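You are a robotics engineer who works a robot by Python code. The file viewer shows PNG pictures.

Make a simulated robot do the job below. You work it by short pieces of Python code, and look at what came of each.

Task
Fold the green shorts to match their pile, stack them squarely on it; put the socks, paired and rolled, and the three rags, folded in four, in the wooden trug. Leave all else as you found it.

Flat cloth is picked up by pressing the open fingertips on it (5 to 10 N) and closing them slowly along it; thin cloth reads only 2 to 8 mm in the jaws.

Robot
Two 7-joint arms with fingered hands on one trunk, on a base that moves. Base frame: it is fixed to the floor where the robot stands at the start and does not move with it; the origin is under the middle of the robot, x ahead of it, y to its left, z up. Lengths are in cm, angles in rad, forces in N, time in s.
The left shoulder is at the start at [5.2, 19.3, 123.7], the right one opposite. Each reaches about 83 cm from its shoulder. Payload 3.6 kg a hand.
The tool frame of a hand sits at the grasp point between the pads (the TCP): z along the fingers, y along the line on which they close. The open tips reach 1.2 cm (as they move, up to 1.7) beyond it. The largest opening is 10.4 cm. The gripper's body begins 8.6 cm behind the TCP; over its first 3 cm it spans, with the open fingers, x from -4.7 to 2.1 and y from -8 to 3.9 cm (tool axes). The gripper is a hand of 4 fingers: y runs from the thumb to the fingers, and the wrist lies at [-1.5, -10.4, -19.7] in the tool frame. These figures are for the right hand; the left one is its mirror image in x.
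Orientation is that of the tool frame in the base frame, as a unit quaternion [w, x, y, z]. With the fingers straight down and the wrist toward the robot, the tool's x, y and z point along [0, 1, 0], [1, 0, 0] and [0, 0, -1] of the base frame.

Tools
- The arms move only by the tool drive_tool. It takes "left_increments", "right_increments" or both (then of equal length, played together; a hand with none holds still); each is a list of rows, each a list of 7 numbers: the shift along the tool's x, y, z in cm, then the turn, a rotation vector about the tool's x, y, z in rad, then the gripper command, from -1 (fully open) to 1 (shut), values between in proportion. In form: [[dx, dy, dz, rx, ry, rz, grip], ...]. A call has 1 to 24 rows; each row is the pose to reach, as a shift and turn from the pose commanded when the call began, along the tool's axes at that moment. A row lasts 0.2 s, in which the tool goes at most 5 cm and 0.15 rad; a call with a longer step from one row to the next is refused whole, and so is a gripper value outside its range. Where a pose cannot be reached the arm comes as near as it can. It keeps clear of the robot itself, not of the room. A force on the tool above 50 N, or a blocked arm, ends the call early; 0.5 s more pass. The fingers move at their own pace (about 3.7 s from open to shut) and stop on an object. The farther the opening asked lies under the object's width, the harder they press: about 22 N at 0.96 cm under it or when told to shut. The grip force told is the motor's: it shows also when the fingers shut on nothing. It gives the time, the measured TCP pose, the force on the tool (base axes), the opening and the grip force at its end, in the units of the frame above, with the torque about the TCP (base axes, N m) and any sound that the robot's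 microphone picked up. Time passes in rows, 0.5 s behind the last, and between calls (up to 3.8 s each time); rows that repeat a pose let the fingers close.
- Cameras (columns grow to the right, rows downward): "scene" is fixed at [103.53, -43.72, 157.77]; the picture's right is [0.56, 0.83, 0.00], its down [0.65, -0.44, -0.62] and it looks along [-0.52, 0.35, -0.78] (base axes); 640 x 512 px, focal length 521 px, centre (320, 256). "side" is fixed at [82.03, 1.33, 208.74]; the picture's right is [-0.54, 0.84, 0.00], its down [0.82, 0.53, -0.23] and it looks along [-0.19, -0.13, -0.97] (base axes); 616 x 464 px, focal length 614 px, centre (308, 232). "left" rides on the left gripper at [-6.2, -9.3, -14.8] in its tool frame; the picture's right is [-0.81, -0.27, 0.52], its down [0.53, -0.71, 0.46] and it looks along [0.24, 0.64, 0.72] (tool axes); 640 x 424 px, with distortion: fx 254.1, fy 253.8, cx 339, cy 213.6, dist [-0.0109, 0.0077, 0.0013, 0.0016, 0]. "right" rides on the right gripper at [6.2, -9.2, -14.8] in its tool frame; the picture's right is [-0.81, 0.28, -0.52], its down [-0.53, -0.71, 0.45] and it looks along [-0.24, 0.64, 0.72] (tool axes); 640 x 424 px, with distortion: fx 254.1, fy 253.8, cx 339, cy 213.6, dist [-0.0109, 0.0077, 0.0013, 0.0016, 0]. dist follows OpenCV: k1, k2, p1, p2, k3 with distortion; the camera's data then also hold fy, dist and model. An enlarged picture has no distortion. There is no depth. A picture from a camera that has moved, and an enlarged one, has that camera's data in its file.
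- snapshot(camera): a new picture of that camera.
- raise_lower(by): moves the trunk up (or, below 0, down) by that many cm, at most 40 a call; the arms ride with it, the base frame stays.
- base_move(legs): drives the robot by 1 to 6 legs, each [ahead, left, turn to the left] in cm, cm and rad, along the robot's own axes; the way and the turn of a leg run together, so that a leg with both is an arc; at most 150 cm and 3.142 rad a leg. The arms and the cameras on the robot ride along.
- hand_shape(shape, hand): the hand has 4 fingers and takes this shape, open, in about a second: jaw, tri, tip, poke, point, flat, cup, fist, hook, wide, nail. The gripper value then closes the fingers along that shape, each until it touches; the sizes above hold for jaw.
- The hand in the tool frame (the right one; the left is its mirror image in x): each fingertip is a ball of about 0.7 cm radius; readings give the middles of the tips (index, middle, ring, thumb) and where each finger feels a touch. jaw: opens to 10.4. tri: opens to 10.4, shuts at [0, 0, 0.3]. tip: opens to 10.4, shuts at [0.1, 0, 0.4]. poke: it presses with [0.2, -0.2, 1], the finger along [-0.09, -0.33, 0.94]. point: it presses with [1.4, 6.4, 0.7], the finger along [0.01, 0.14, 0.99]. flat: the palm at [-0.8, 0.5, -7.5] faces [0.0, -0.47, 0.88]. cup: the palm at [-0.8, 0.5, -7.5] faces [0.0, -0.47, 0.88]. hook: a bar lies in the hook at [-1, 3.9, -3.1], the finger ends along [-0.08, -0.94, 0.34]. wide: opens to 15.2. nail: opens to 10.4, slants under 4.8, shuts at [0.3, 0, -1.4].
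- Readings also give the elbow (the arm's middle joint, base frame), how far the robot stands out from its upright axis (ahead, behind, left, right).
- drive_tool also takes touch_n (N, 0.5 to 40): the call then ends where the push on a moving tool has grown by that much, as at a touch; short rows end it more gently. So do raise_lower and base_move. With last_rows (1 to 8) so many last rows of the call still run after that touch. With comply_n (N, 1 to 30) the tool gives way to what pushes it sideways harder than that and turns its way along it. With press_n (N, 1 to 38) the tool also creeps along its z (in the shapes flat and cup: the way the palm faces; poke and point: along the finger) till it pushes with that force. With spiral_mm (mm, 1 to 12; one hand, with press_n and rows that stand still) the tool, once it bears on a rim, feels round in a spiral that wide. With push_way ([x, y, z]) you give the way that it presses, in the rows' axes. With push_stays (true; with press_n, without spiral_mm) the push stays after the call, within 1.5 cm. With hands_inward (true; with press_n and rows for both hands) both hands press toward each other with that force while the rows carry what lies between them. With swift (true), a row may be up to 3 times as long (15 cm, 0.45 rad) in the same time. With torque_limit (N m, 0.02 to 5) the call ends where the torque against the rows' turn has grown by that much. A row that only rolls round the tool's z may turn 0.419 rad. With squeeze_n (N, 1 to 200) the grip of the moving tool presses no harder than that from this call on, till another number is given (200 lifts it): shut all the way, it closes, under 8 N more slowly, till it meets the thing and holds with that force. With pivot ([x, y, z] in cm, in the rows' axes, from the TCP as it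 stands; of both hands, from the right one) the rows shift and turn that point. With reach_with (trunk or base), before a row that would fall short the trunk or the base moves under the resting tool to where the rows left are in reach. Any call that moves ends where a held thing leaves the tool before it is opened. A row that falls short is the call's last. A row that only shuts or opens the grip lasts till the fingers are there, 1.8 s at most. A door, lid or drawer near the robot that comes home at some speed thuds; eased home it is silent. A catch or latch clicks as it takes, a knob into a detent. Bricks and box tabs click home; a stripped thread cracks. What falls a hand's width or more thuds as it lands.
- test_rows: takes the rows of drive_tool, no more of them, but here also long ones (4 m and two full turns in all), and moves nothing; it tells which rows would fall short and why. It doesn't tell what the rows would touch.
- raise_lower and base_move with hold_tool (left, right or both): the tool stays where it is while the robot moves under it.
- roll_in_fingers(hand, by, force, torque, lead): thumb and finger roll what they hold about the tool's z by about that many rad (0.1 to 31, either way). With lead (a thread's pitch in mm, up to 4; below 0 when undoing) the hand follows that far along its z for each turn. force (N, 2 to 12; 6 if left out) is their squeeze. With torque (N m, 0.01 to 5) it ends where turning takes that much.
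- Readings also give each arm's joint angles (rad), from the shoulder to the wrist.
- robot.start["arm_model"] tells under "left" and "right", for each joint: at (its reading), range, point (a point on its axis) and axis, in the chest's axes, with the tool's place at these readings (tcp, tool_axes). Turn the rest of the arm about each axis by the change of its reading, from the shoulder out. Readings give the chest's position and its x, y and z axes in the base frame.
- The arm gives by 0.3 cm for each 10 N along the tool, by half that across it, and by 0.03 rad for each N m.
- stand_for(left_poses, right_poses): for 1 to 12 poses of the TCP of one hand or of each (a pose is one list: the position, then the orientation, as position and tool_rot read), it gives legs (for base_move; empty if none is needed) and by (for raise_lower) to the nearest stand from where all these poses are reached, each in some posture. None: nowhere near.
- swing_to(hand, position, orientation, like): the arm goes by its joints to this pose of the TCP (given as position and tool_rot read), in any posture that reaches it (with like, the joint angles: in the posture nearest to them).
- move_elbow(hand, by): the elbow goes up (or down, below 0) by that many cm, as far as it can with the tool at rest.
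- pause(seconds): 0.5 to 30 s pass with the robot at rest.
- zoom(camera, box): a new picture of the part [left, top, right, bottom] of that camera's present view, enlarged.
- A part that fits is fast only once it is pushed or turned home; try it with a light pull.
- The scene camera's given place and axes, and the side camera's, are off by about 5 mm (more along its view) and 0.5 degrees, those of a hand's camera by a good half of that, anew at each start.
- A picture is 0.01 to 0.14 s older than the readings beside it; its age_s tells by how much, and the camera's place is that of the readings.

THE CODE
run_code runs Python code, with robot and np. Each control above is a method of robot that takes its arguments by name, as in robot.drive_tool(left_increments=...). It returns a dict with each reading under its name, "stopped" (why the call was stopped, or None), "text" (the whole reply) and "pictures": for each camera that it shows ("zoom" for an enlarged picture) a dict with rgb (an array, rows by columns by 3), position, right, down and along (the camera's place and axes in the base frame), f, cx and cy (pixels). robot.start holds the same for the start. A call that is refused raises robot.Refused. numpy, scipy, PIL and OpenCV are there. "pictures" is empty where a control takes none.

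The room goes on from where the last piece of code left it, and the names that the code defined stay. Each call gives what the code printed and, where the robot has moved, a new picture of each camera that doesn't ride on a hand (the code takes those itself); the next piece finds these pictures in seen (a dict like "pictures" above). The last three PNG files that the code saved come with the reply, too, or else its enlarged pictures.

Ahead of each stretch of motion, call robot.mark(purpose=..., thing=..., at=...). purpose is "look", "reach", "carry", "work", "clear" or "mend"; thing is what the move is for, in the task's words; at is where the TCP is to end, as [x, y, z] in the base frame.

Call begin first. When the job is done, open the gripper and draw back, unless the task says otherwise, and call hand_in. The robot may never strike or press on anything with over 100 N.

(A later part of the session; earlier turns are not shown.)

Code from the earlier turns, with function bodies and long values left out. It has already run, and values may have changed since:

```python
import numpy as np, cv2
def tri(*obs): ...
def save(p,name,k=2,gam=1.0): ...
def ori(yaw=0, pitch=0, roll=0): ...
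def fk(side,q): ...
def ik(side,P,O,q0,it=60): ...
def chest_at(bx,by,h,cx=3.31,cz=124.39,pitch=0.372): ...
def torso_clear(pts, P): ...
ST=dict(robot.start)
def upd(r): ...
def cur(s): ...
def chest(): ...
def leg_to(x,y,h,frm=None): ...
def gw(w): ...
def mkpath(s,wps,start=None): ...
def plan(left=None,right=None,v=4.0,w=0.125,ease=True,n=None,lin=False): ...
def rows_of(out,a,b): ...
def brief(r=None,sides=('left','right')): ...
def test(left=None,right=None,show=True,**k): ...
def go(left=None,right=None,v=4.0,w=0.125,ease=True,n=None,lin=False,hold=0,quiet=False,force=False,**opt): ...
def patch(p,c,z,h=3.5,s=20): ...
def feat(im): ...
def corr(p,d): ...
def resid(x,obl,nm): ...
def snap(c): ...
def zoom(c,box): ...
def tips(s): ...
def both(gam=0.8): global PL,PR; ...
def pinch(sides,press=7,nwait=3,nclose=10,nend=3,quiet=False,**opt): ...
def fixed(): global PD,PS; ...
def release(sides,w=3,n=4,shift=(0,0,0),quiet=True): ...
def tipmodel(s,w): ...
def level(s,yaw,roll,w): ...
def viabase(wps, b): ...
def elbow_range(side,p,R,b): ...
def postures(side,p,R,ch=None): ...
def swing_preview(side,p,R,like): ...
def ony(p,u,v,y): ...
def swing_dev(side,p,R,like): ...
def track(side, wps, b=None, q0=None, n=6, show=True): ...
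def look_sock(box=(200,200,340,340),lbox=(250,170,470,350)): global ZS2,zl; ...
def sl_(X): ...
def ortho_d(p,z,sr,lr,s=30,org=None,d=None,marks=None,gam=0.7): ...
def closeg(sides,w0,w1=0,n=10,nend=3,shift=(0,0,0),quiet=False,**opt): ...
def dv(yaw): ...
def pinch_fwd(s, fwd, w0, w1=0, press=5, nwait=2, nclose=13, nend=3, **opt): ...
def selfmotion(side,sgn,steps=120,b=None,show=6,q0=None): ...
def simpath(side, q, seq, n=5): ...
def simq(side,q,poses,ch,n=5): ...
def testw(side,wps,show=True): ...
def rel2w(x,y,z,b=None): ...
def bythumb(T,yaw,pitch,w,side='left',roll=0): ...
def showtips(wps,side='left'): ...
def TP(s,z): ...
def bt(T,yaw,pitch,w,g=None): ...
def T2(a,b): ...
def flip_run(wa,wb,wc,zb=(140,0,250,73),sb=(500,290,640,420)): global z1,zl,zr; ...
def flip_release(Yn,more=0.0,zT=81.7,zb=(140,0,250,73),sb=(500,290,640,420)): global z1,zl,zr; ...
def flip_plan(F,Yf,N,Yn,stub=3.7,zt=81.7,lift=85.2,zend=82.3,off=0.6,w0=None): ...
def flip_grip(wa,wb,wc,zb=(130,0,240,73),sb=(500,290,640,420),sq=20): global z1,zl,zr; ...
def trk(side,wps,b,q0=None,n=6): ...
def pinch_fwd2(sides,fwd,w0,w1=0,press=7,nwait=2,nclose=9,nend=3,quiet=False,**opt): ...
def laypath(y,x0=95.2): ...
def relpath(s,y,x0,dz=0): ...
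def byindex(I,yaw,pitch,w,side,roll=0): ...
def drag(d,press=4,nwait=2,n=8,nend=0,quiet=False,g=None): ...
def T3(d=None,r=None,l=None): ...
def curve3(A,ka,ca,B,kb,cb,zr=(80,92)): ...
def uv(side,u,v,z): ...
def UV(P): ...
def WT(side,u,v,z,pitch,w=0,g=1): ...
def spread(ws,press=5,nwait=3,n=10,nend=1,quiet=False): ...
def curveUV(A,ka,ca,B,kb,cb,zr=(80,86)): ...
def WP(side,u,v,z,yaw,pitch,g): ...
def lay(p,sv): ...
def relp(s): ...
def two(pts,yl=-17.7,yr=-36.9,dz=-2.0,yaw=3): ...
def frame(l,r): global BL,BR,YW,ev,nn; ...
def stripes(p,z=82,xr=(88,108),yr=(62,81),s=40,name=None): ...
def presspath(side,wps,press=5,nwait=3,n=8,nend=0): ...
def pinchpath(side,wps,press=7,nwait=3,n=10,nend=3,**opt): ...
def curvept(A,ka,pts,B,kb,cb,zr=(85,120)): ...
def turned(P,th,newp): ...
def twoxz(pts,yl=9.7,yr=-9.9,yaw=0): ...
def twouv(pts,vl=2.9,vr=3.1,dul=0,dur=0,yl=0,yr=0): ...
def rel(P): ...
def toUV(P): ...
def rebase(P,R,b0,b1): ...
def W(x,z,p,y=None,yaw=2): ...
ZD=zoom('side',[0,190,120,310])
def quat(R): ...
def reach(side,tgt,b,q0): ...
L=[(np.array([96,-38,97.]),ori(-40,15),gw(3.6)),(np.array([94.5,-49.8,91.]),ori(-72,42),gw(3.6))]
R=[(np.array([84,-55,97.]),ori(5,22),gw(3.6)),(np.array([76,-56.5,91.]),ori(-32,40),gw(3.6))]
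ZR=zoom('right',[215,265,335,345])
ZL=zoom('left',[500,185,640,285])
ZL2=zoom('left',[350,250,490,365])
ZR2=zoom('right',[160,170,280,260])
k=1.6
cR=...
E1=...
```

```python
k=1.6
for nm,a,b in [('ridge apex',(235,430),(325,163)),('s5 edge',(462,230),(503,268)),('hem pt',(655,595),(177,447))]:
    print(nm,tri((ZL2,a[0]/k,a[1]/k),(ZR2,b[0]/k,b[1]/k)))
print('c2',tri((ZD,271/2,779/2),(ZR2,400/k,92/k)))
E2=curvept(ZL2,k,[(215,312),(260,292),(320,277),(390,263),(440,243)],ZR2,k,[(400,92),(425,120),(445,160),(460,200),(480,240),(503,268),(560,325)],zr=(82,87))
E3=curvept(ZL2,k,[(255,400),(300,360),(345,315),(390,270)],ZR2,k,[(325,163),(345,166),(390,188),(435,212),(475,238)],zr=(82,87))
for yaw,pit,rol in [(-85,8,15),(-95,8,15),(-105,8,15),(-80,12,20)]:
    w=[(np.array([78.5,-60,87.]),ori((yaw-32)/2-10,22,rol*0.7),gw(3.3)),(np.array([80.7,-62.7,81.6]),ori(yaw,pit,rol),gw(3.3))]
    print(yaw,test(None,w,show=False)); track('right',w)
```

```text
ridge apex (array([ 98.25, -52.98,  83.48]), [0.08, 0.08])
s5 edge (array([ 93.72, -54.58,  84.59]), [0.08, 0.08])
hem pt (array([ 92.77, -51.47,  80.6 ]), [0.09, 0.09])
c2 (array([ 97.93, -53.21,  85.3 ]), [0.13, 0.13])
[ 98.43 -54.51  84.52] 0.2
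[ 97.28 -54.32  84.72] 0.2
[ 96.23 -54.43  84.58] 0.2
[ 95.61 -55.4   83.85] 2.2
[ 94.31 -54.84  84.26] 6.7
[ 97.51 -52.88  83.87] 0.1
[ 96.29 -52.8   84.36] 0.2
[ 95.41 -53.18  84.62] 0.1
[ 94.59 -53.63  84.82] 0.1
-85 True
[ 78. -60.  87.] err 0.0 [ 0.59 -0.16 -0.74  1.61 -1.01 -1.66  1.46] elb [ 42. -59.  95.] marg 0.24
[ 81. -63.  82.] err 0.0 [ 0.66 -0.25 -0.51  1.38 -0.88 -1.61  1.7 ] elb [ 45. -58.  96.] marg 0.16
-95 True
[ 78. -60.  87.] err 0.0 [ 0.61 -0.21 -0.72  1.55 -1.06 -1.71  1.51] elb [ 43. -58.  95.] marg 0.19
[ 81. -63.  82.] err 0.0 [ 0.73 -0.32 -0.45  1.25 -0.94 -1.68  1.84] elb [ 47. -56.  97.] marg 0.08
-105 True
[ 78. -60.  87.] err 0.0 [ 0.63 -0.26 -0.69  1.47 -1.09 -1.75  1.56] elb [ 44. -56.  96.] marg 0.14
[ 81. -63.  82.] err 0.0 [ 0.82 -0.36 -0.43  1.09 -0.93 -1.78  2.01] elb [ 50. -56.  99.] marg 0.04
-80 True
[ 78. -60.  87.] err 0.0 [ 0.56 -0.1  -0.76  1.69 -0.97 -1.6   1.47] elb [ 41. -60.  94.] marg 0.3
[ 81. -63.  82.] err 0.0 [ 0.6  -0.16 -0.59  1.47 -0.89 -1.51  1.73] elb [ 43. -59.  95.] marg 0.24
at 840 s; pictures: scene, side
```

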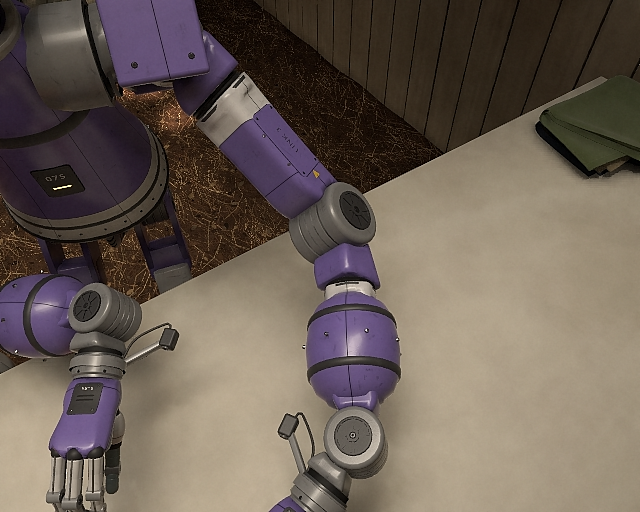

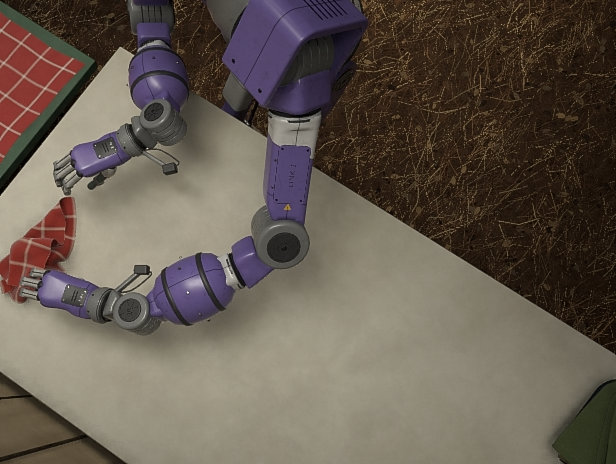

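```python
L=[bythumb((95.2,-50.6,88),-72,43,3.2,'left'),bythumb((95.7,-52.5,86.2),-72,45,3.0,'left'),bythumb((95.95,-53.35,83.9),-72,45,3.0,'left')]
R=[(np.array([77.8,-59.5,88.]),ori(-62,24,9),gw(3.3)),bythumb((79.4,-60.1,83.6),-88,10,3.3,'right',15),bythumb((80.3,-60.3,81.45),-90,8,3.3,'right',15)]
print([w[0].round(1) for w in L+R])
robot.mark(purpose='reach',thing='red rag',at=L[-1][0].round(1).tolist())
go(L,R,v=1.6,w=0.11)
print(tips('left')); print(tips('right'))
ZL2=zoom('left',[290,210,450,330]); save(ZL2,'a.png',1.6,0.7)
ZR=zoom('right',[240,210,400,330]); save(ZR,'b.png',1.6,0.7)
PL=snap('left'); save(PL,'c.png',2,0.8); PR=snap('right')
```

```text
[array([ 95.7, -52.1,  89.8]), array([ 96.1, -53.8,  88. ]), array([ 96.4, -54.7,  85.7]), array([ 77.8, -59.5,  88. ]), array([ 79.4, -62.4,  84.3]), array([ 80.2, -62.6,  82. ])]
>> left joints allow a turn about the tool's z of: [0.175, -1.222]
>> right joints allow a turn about the tool's z of: [1.396, -2.618]
>> stops so far: 1
left [ 96.34 -54.68  85.65] z [ 0.22 -0.67 -0.71] y [ 0.22 -0.67  0.71] F [0.3, 0.4, -0.4] w 3.06 ff 0.0 elb [65.9, -24.3, 102.6]
right [ 80.3  -62.64  81.94] z [ 0.26 -0.13 -0.96] y [ 0.   -0.99  0.14] F [0.2, -0.2, -0.1] w 3.35 ff 0.1 elb [48.7, -64.1, 97.6]
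t 842.8 base [32.77, -42.99, -0.299] chest [35.64, -43.88, 124.69] pitch 0.365 [-46.7, 7.0]
[[ 96.36 -56.59  86.9 ]
 [ 98.02 -56.11  86.9 ]
 [ 99.48 -55.39  87.36]
 [ 95.93 -53.29  83.83]]
[[ 80.93 -65.09  82.03]
 [ 79.32 -65.12  81.61]
 [ 77.52 -65.13  81.55]
 [ 80.42 -60.18  81.23]]
at 843 s; pictures: scene, side, a.png, b.png, c.png
```

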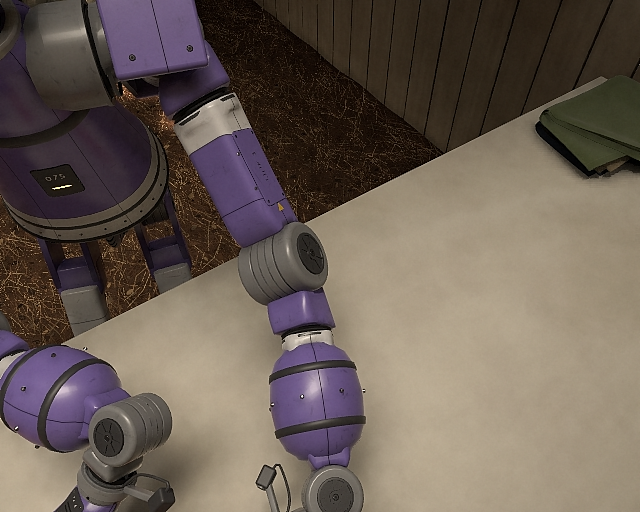

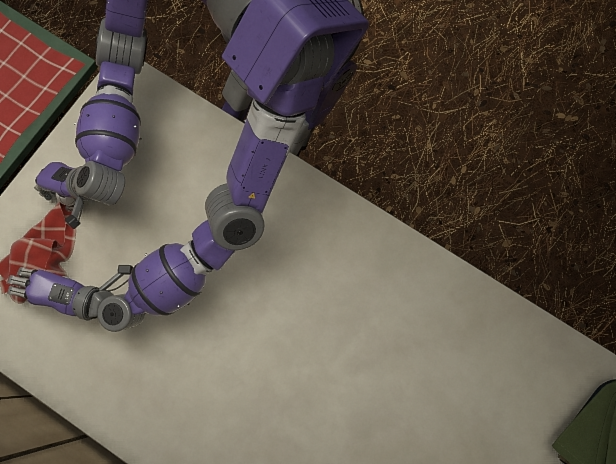

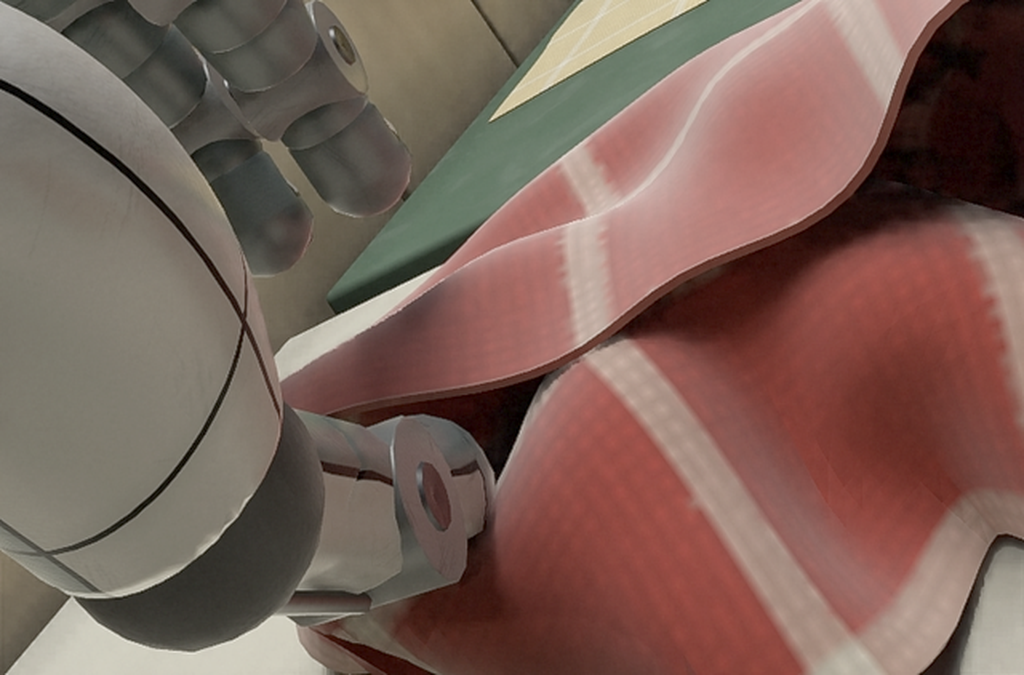

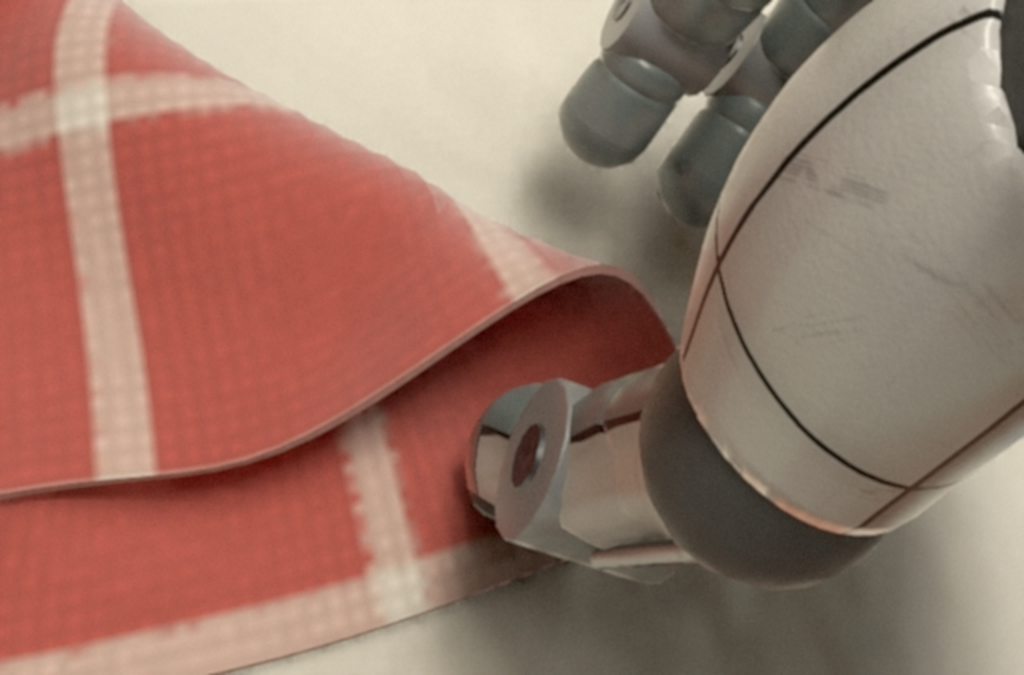

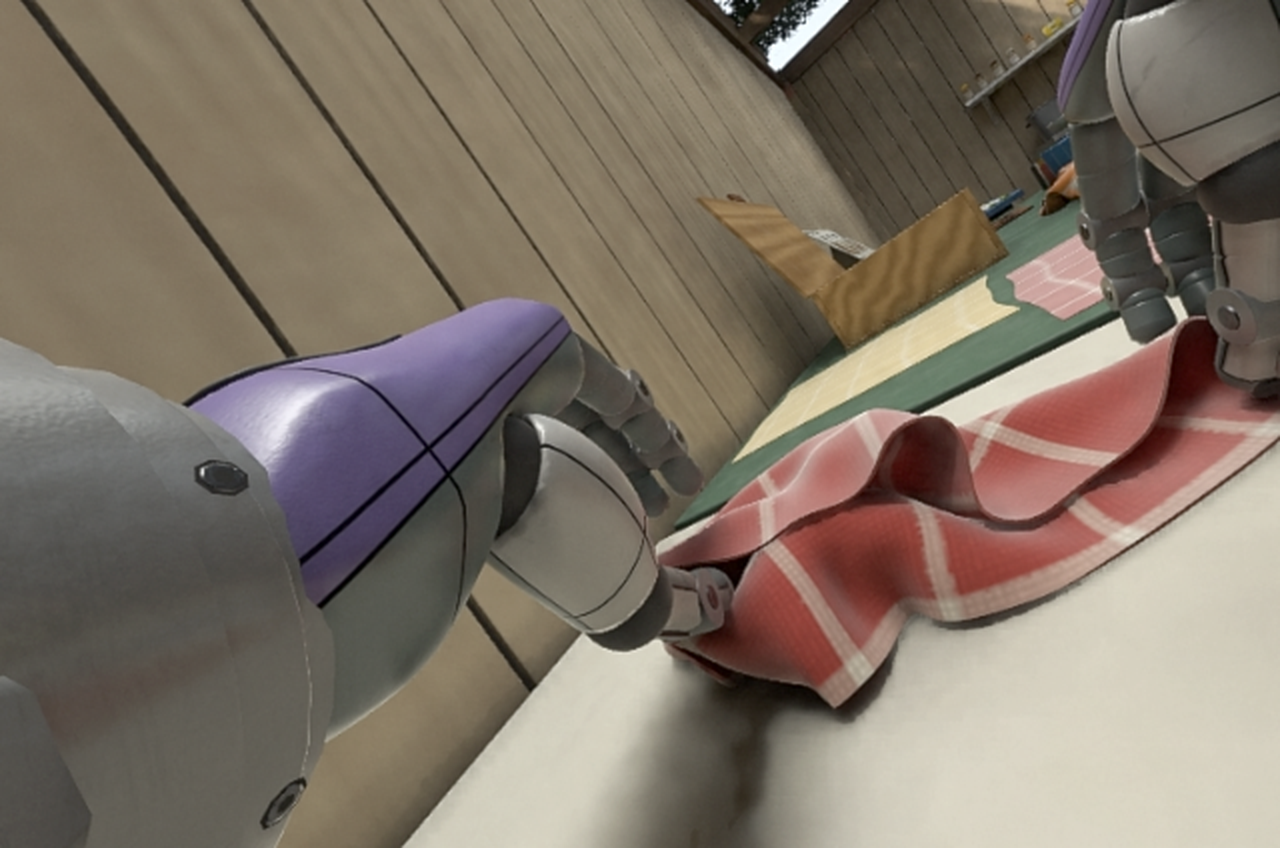

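```python
L=[bythumb((96.2,-54.2,83.75),-72,45,3.0,'left'),bythumb((96.35,-54.75,83.9),-72,45,3.0,'left')]
R=[bythumb((80.5,-60.35,81.25),-90,8,3.3,'right',15),bythumb((80.65,-60.45,81.1),-90,8,3.3,'right',15)]
go(L,R,v=0.6,quiet=True)
ZL2=zoom('left',[290,210,450,330]); save(ZL2,'a.png',1.6,0.7)
robot.mark(purpose='work',thing='red rag',at=L[-1][0].round(1).tolist())
closeg(['left'],3.0,0,n=7,nend=4,squeeze_n=14)
print(tips('left'))
ZL2=zoom('left',[290,210,450,330]); save(ZL2,'b.png',1.6,0.7)
ZR=zoom('right',[240,210,400,330]); save(ZR,'c.png',1.6,0.7)
```

```text
>> left_mean force: [0.0, 0.34, -1.06]
>> right_mean force: [0.02, 0.06, -0.09]
>> left joints allow a turn about the tool's z of: [0.175, -1.222]
>> stops so far: 1
left [ 96.87 -56.12  85.69] z [ 0.22 -0.67 -0.71] y [ 0.22 -0.67  0.71] F [-0.1, 0.3, -1.1] w 0.58 ff 14.3 elb [66.6, -26.0, 103.2]
t 848.6 base [32.77, -42.99, -0.299] chest [35.65, -43.89, 124.68] pitch 0.366 [-46.7, 7.0]
[[ 96.61 -57.19  85.96]
 [ 98.13 -56.43  85.97]
 [ 99.63 -55.62  86.02]
 [ 96.77 -55.92  85.37]]
at 849 s; pictures: scene, side, a.png, b.png, c.png
```

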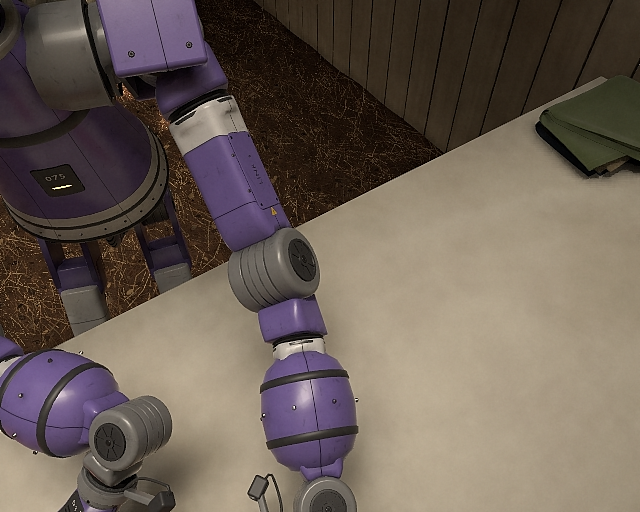

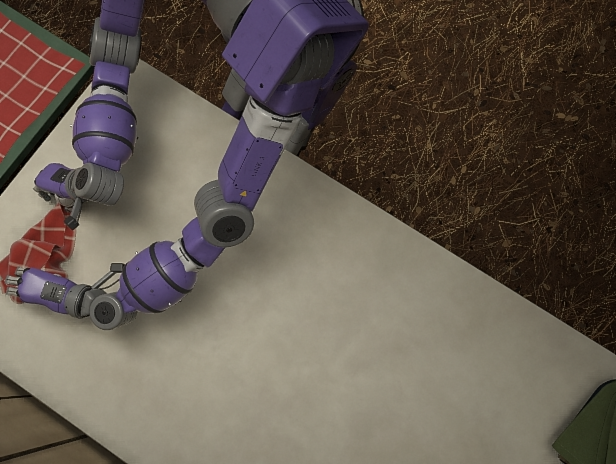

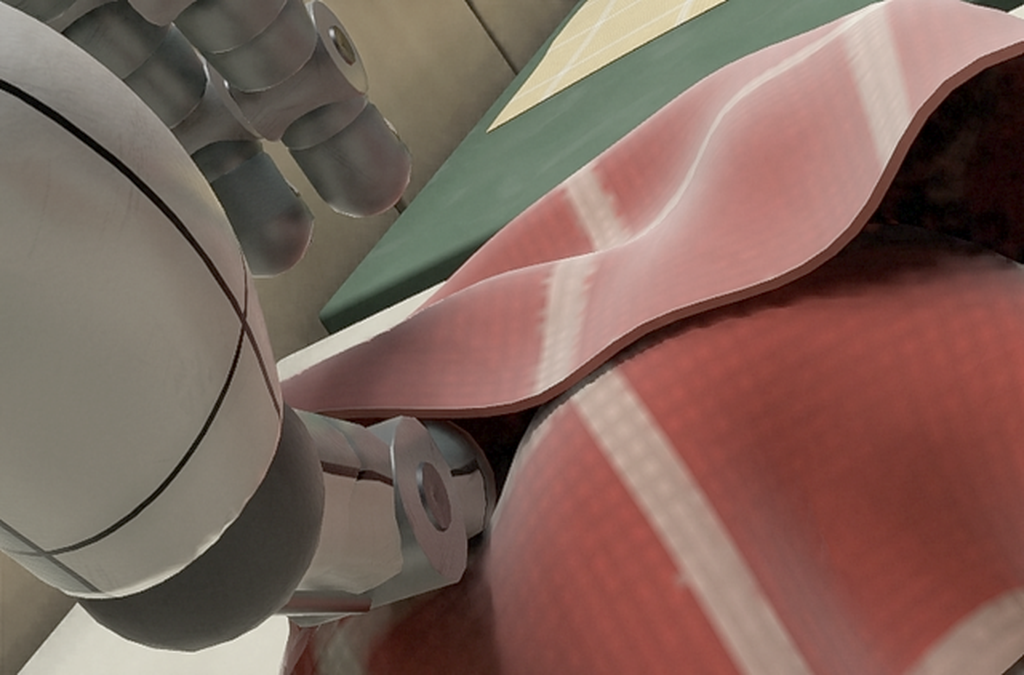

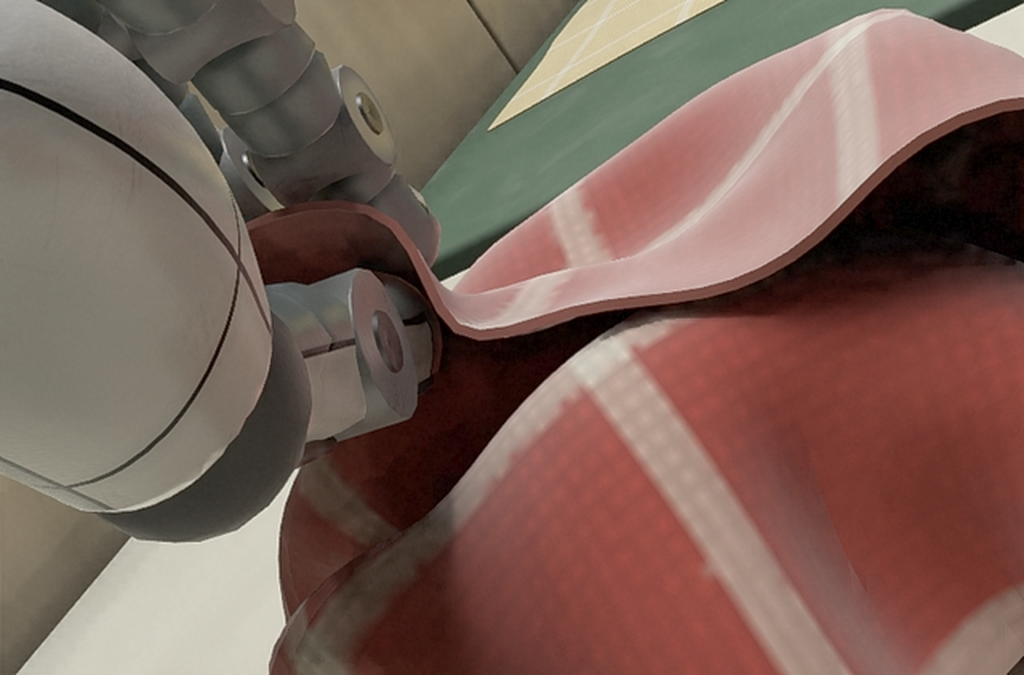

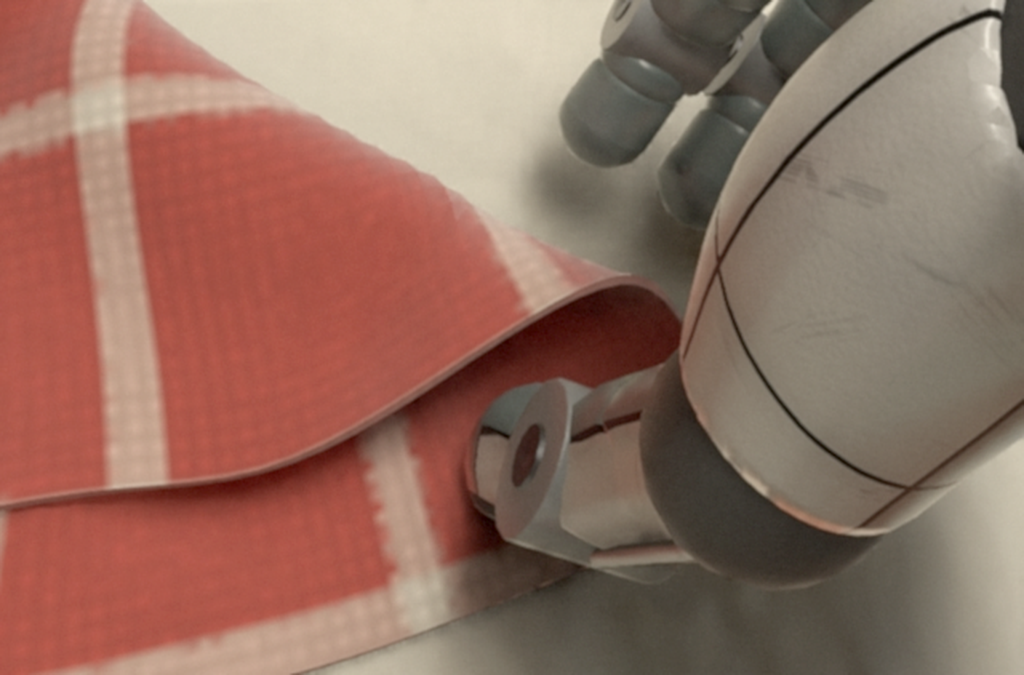

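```python
robot.mark(purpose='work',thing='red rag',at=cur('right')[0].round(1).tolist())
pinch(['right'],press=5,nwait=3,nclose=8,nend=3,squeeze_n=14)
print(tips('right'))
ZR=zoom('right',[240,210,400,330]); save(ZR,'a.png',1.6,0.7)
ZL=zoom('left',[520,120,640,240]); save(ZL,'b.png',1.6,0.7)
```

```text
>> left_mean force: [-0.01, 0.27, -1.11]
>> right_mean force: [-0.05, -1.01, 4.46]
>> right_touch: [-, -, [-3.22, 0.73, 0.77], -]
>> right joints allow a turn about the tool's z of: [1.396, -2.618]
>> stops so far: 1
right [ 80.72 -62.92  81.5 ] z [ 0.26 -0.14 -0.96] y [-0.   -0.99  0.14] F [0.7, -2.7, 6.1] w 0.7 ff 14.0 elb [49.5, -64.8, 98.2]
t 852.5 base [32.77, -42.99, -0.299] chest [35.62, -43.9, 124.68] pitch 0.365 [-46.7, 7.0]
[[ 81.35 -63.86  81.51]
 [ 79.71 -63.86  81.22]
 [ 78.03 -63.88  80.84]
 [ 80.84 -62.68  81.48]]
at 853 s; pictures: scene, side, a.png, b.png
```

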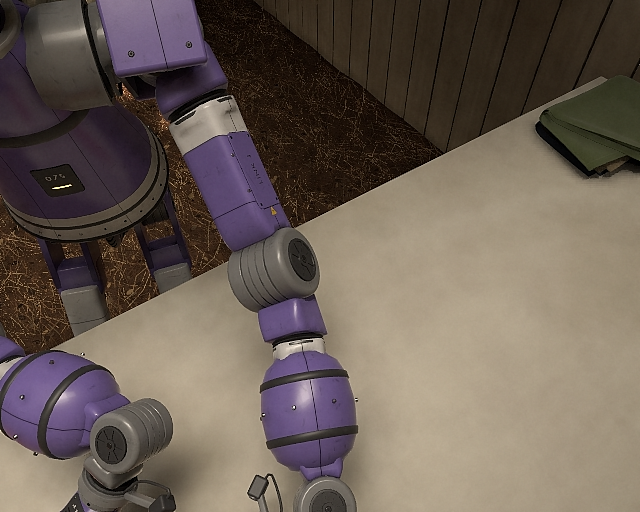

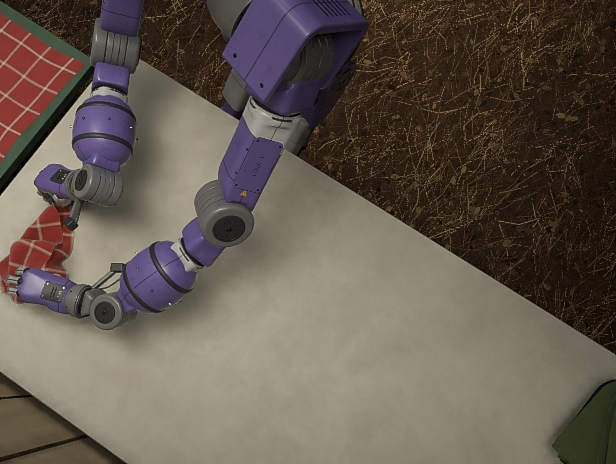

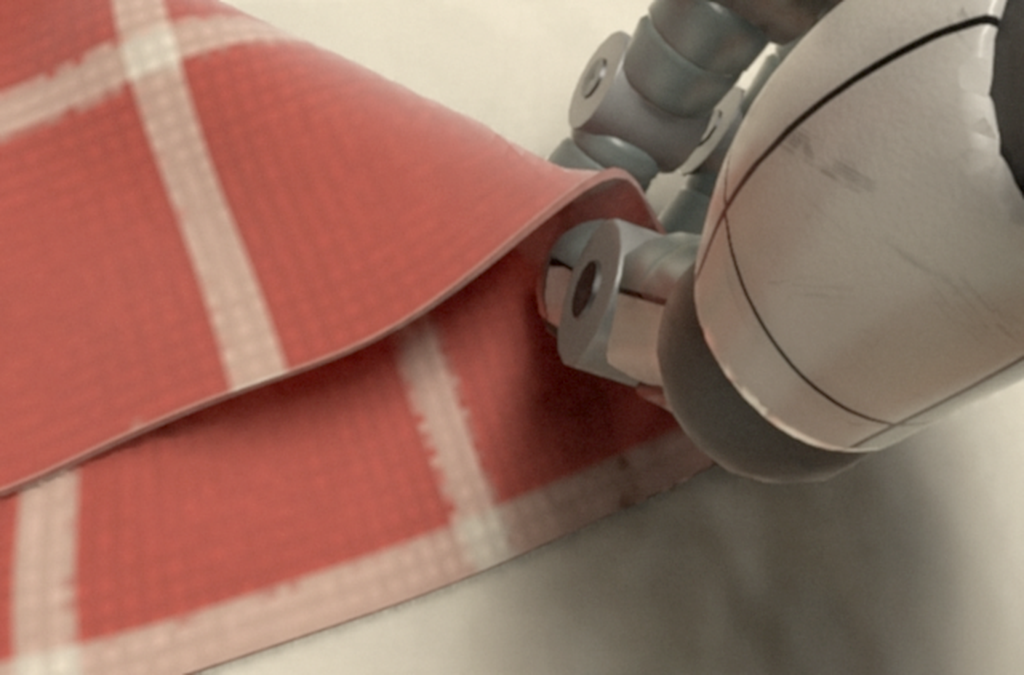

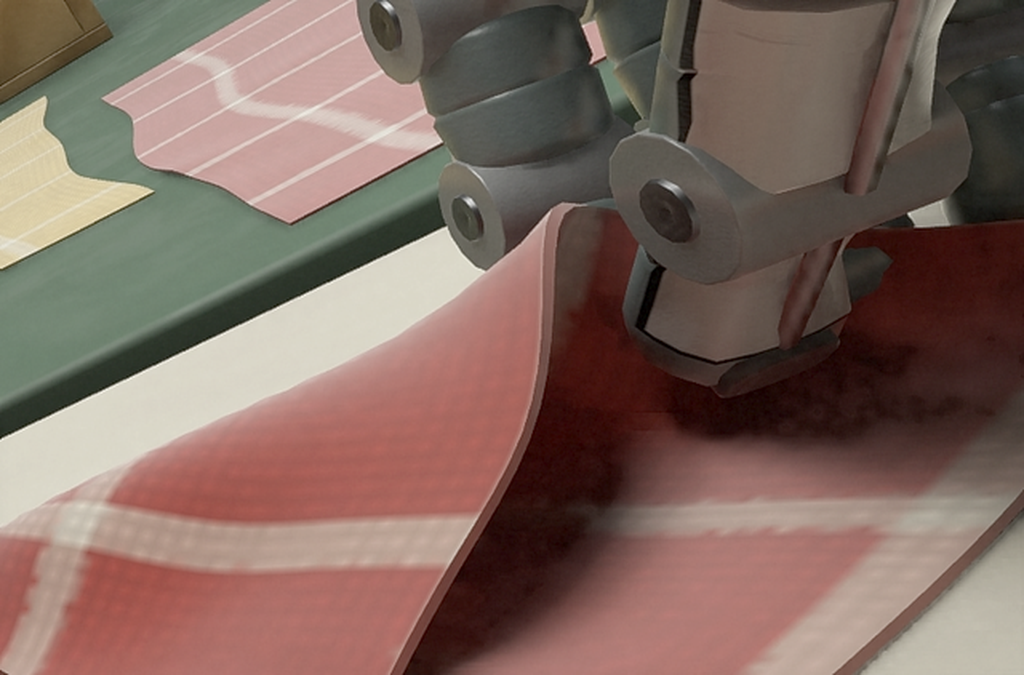

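```python
L=[(np.array([96.6,-56,88.5]),ori(-68,42),1),(np.array([95.8,-55,93]),ori(-58,35),1)]
R=[(np.array([80.8,-63.1,84.5]),ori(-86,9,12),1),(np.array([81.3,-64.3,90.5]),ori(-70,10,6),1)]
L2=[(np.array([94.2,-52.8,101]),ori(-40,25),1),(np.array([91.2,-50.4,111.5]),ori(-17,14),1)]
R2=[(np.array([82.5,-66.8,100]),ori(-48,12,0),1),(np.array([85.2,-69.6,111.5]),ori(-17,14,-8),1)]
print(test(L+L2,R+R2)); track('left',L+L2); track('right',R+R2)
robot.mark(purpose='carry',thing='red rag',at=[91.2,-50.4,111.5])
go(L,R,v=1.8,w=0.09)
both()
ZR=zoom('right',[240,210,400,330]); save(ZR,'c.png',1.6,0.7)
```

```text
N 12 | every row is in reach
True
[ 97. -56.  88.] err 0.0 [ 1.06  0.41 -0.73  0.99  2.19 -0.58 -1.57] elb [ 66. -22. 103.] marg 0.67
[ 96. -55.  93.] err 0.0 [ 1.54  0.71 -1.63  1.41  1.96  0.06 -0.64] elb [ 71. -16. 114.] marg 0.9
[ 94. -53. 101.] err 2.0 [ 2.33  0.57 -2.53  1.76  2.82  0.49 -0.69] elb [ 72. -19. 132.] marg 0.04
[ 91. -50. 112.] err 11.5 [ 2.53  0.75 -2.53  1.87  2.82  0.34 -0.5 ] elb [ 69. -13. 135.] marg 0.04
[ 81. -63.  84.] err 0.0 [ 0.94 -0.01 -0.91  1.4  -0.4  -1.93  1.93] elb [ 50. -66.  99.] marg 0.07
[ 81. -64.  90.] err 0.0 [ 0.98  0.07 -0.87  1.62 -0.36 -1.97  1.55] elb [ 51. -69. 100.] marg 0.04
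[ 82. -67. 100.] err 0.0 [ 1.1   0.17 -0.78  1.84 -0.2  -1.97  1.09] elb [ 52. -73. 102.] marg 0.04
[ 85. -70. 112.] err 0.0 [ 1.34  0.3  -0.64  1.9   0.2  -1.84  0.6 ] elb [ 55. -78. 109.] marg 0.17
>> left joints allow a turn about the tool's z of: [0.0, 0.0]
>> right joints allow a turn about the tool's z of: [0.524, -4.887]
>> stops so far: 1
left [ 95.88 -54.95  93.06] z [ 0.3  -0.49 -0.82] y [ 0.43 -0.69  0.57] F [0.3, 0.4, -1.0] w 0.25 ff 14.2 elb [70.7, -15.5, 113.6]
right [ 81.24 -64.25  90.26] z [ 0.16 -0.12 -0.98] y [ 0.34 -0.93  0.17] F [0.2, 0.1, -0.2] w 0.25 ff 6.3 elb [50.9, -69.8, 100.2]
t 854.5 base [32.77, -42.99, -0.299] chest [35.64, -43.9, 124.69] pitch 0.365 [-46.7, 7.0]
at 855 s; pictures: scene, side, a.png, b.png, c.png
```

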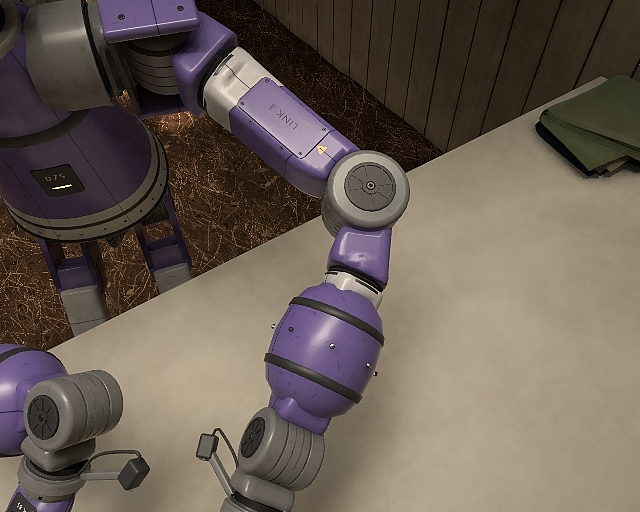

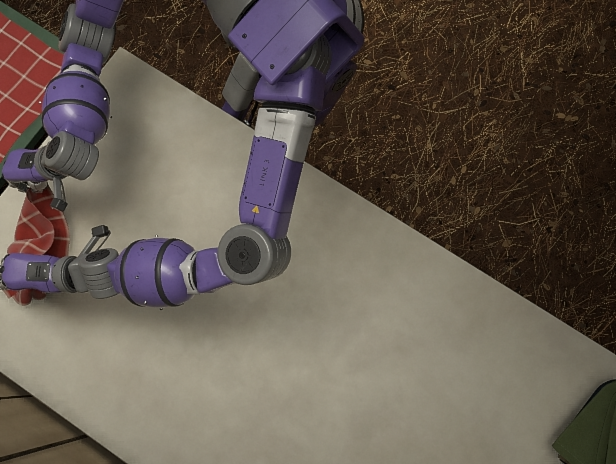

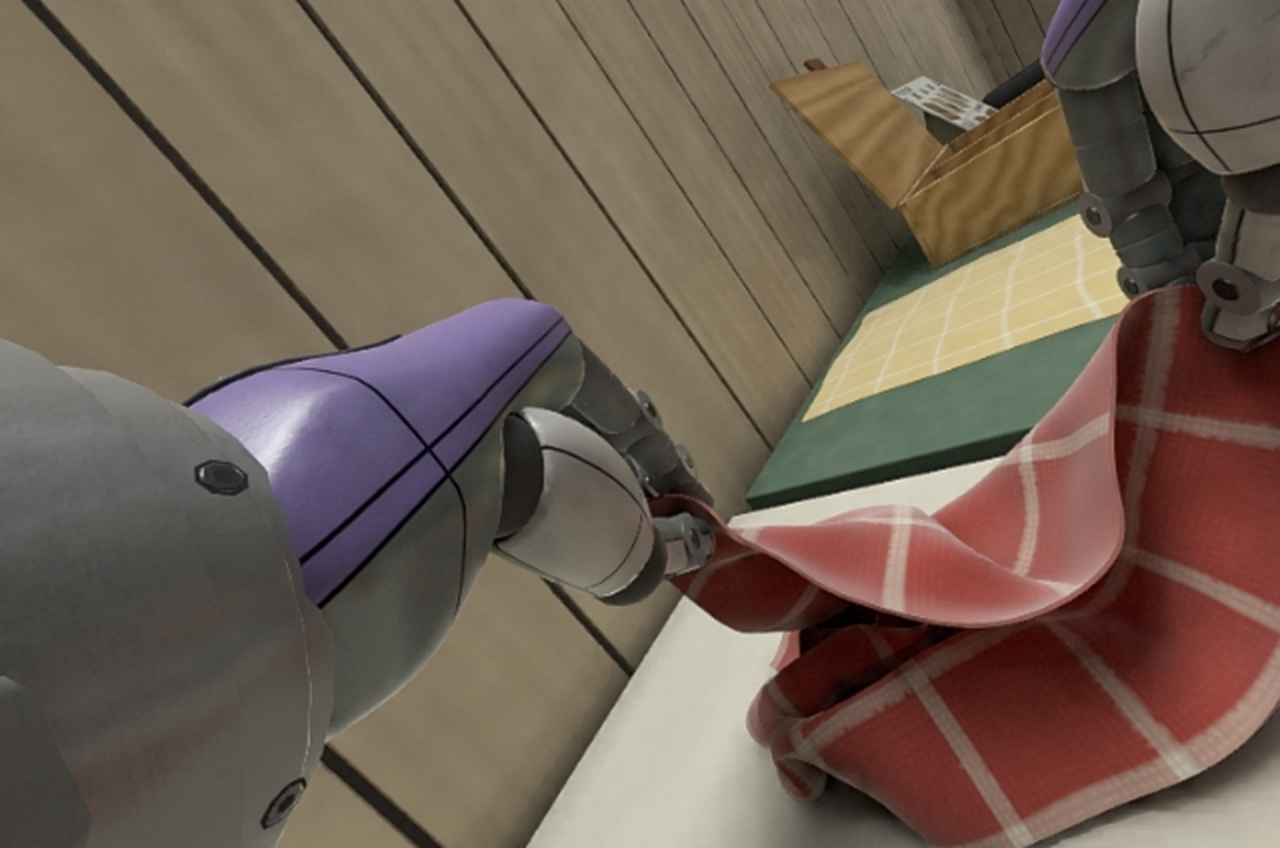

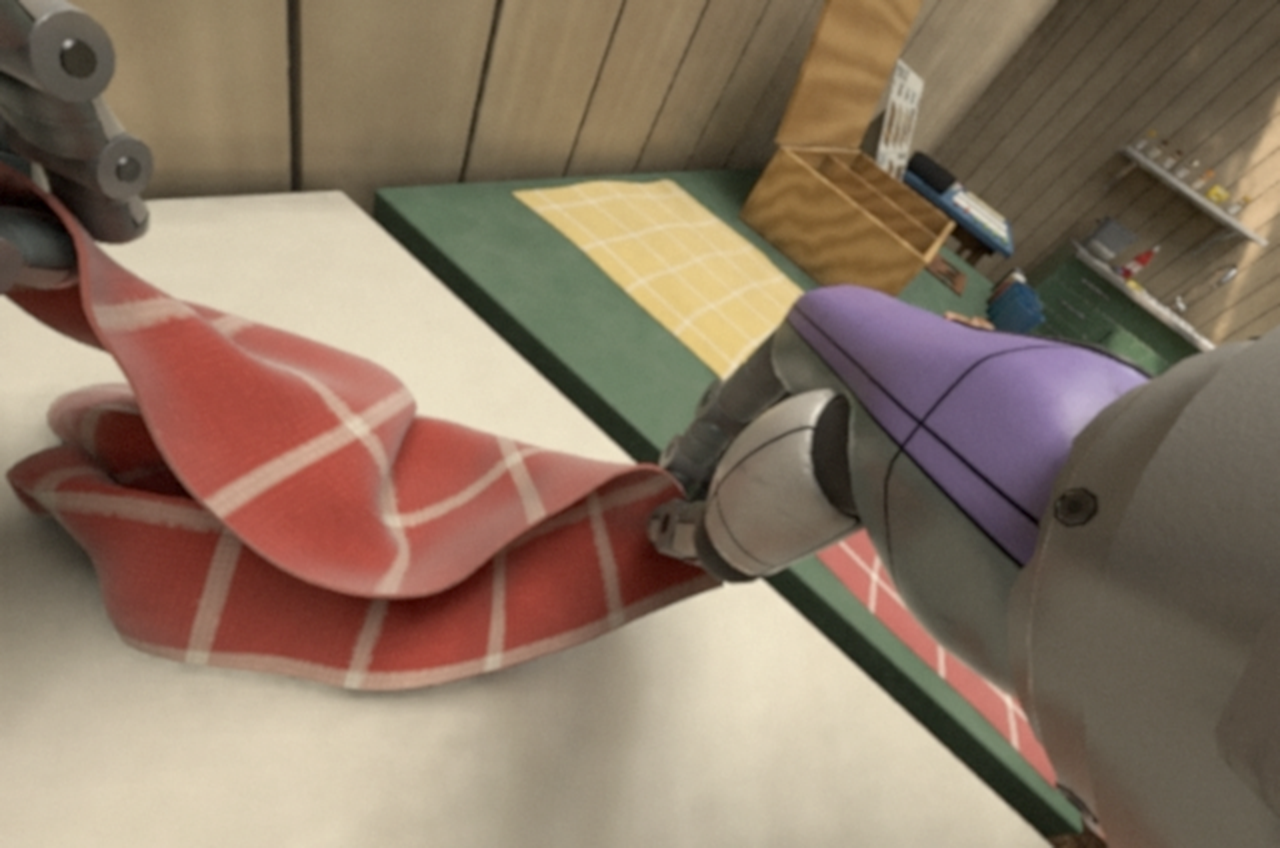

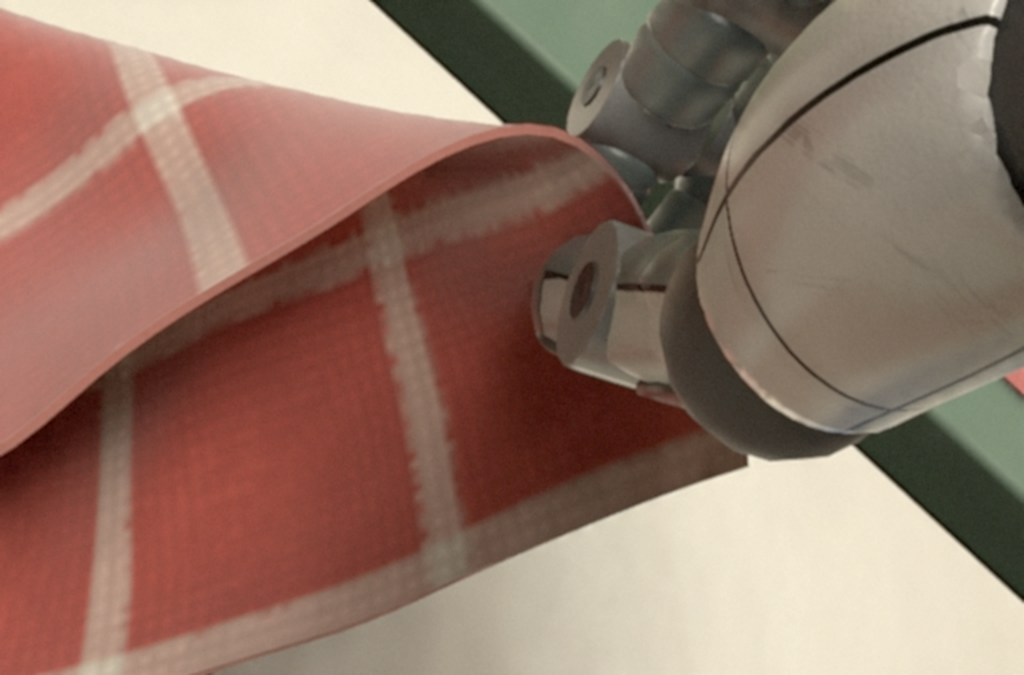

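```python
print(ST['left_joint angles'],ST['right_joint angles'])
for nm,w in [('A',[(np.array([95.5,-54.5,95]),ori(-60,22),1),(np.array([94.2,-52.8,101]),ori(-48,10),1),(np.array([91.2,-50.4,111.5]),ori(-17,10),1)]),
 ('B',[(np.array([95.5,-54.5,95]),ori(-45,32),1),(np.array([94.2,-52.8,101]),ori(-25,22),1),(np.array([91.2,-50.4,111.5]),ori(-17,10),1)]),
 ('C',[(np.array([95.5,-54.5,95]),ori(-52,22),1),(np.array([94.2,-52.8,101]),ori(-35,10),1),(np.array([91.2,-50.4,111.5]),ori(-17,10),1)])]:
    print(nm,test(w,None,show=False)); track('left',w,n=10)
```

```text
[1.522, 0.714, -1.6, 1.405, 1.984, 0.042, -0.674] [1.018, 0.106, -0.923, 1.621, -0.281, -1.977, 1.616]
N 10 | left hand would fall short: row 4, 5, 6, 7, 8, 9, 10 (row 4: joint 3, 5 at its end (1 is at the shoulder); short by 0.5 cm and 0.035 rad; another posture of the arm reaches the last pose; with reach_with the robot looks for a place from which the rows are in reach)
A False
[ 96. -54.  95.] err 0.0 [ 2.    0.61 -2.17  1.43  2.29  0.01 -0.57] elb [ 74. -19. 124.] marg 0.39
[ 94. -53. 101.] err 2.8 [ 2.37  0.49 -2.53  1.51  2.82 -0.05 -0.64] elb [ 73. -21. 134.] marg 0.04
[ 91. -50. 112.] err 11.8 [ 2.56  0.62 -2.53  1.61  2.82 -0.13 -0.29] elb [ 70. -17. 138.] marg 0.04
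N 9 | left hand would fall short: row 4, 5, 6, 7, 8, 9 (row 4: joint 3, 5 at its end (1 is at the shoulder); short by 1.5 cm and 0.105 rad; another posture of the arm reaches the last pose; with reach_with the robot looks for a place from which the rows are in reach)
B False
[ 96. -54.  95.] err 0.0 [ 1.98  0.62 -2.23  1.61  2.73  0.51 -0.9 ] elb [ 73. -18. 123.] marg 0.14
[ 94. -53. 101.] err 6.0 [ 2.28  0.58 -2.53  1.79  2.82  0.65 -0.6 ] elb [ 73. -19. 131.] marg 0.04
[ 91. -50. 112.] err 11.8 [ 2.56  0.62 -2.53  1.61  2.82 -0.13 -0.29] elb [ 70. -17. 138.] marg 0.04
N 9 | left hand would fall short: row 4, 5, 6, 7, 8, 9 (row 4: joint 3, 5 at its end (1 is at the shoulder); short by 1.6 cm and 0.105 rad; another posture of the arm reaches the last pose; with reach_with the robot looks for a place from which the rows are in reach)
C False
[ 96. -54.  95.] err 0.0 [ 2.14  0.51 -2.42  1.51  2.69  0.24 -0.71] elb [ 74. -21. 128.] marg 0.15
[ 94. -53. 101.] err 5.6 [ 2.34  0.51 -2.53  1.54  2.82  0.07 -0.52] elb [ 73. -21. 133.] marg 0.04
[ 91. -50. 112.] err 11.8 [ 2.56  0.62 -2.53  1.61  2.82 -0.13 -0.29] elb [ 70. -17. 138.] marg 0.04
at 855 s; pictures: scene, side
```

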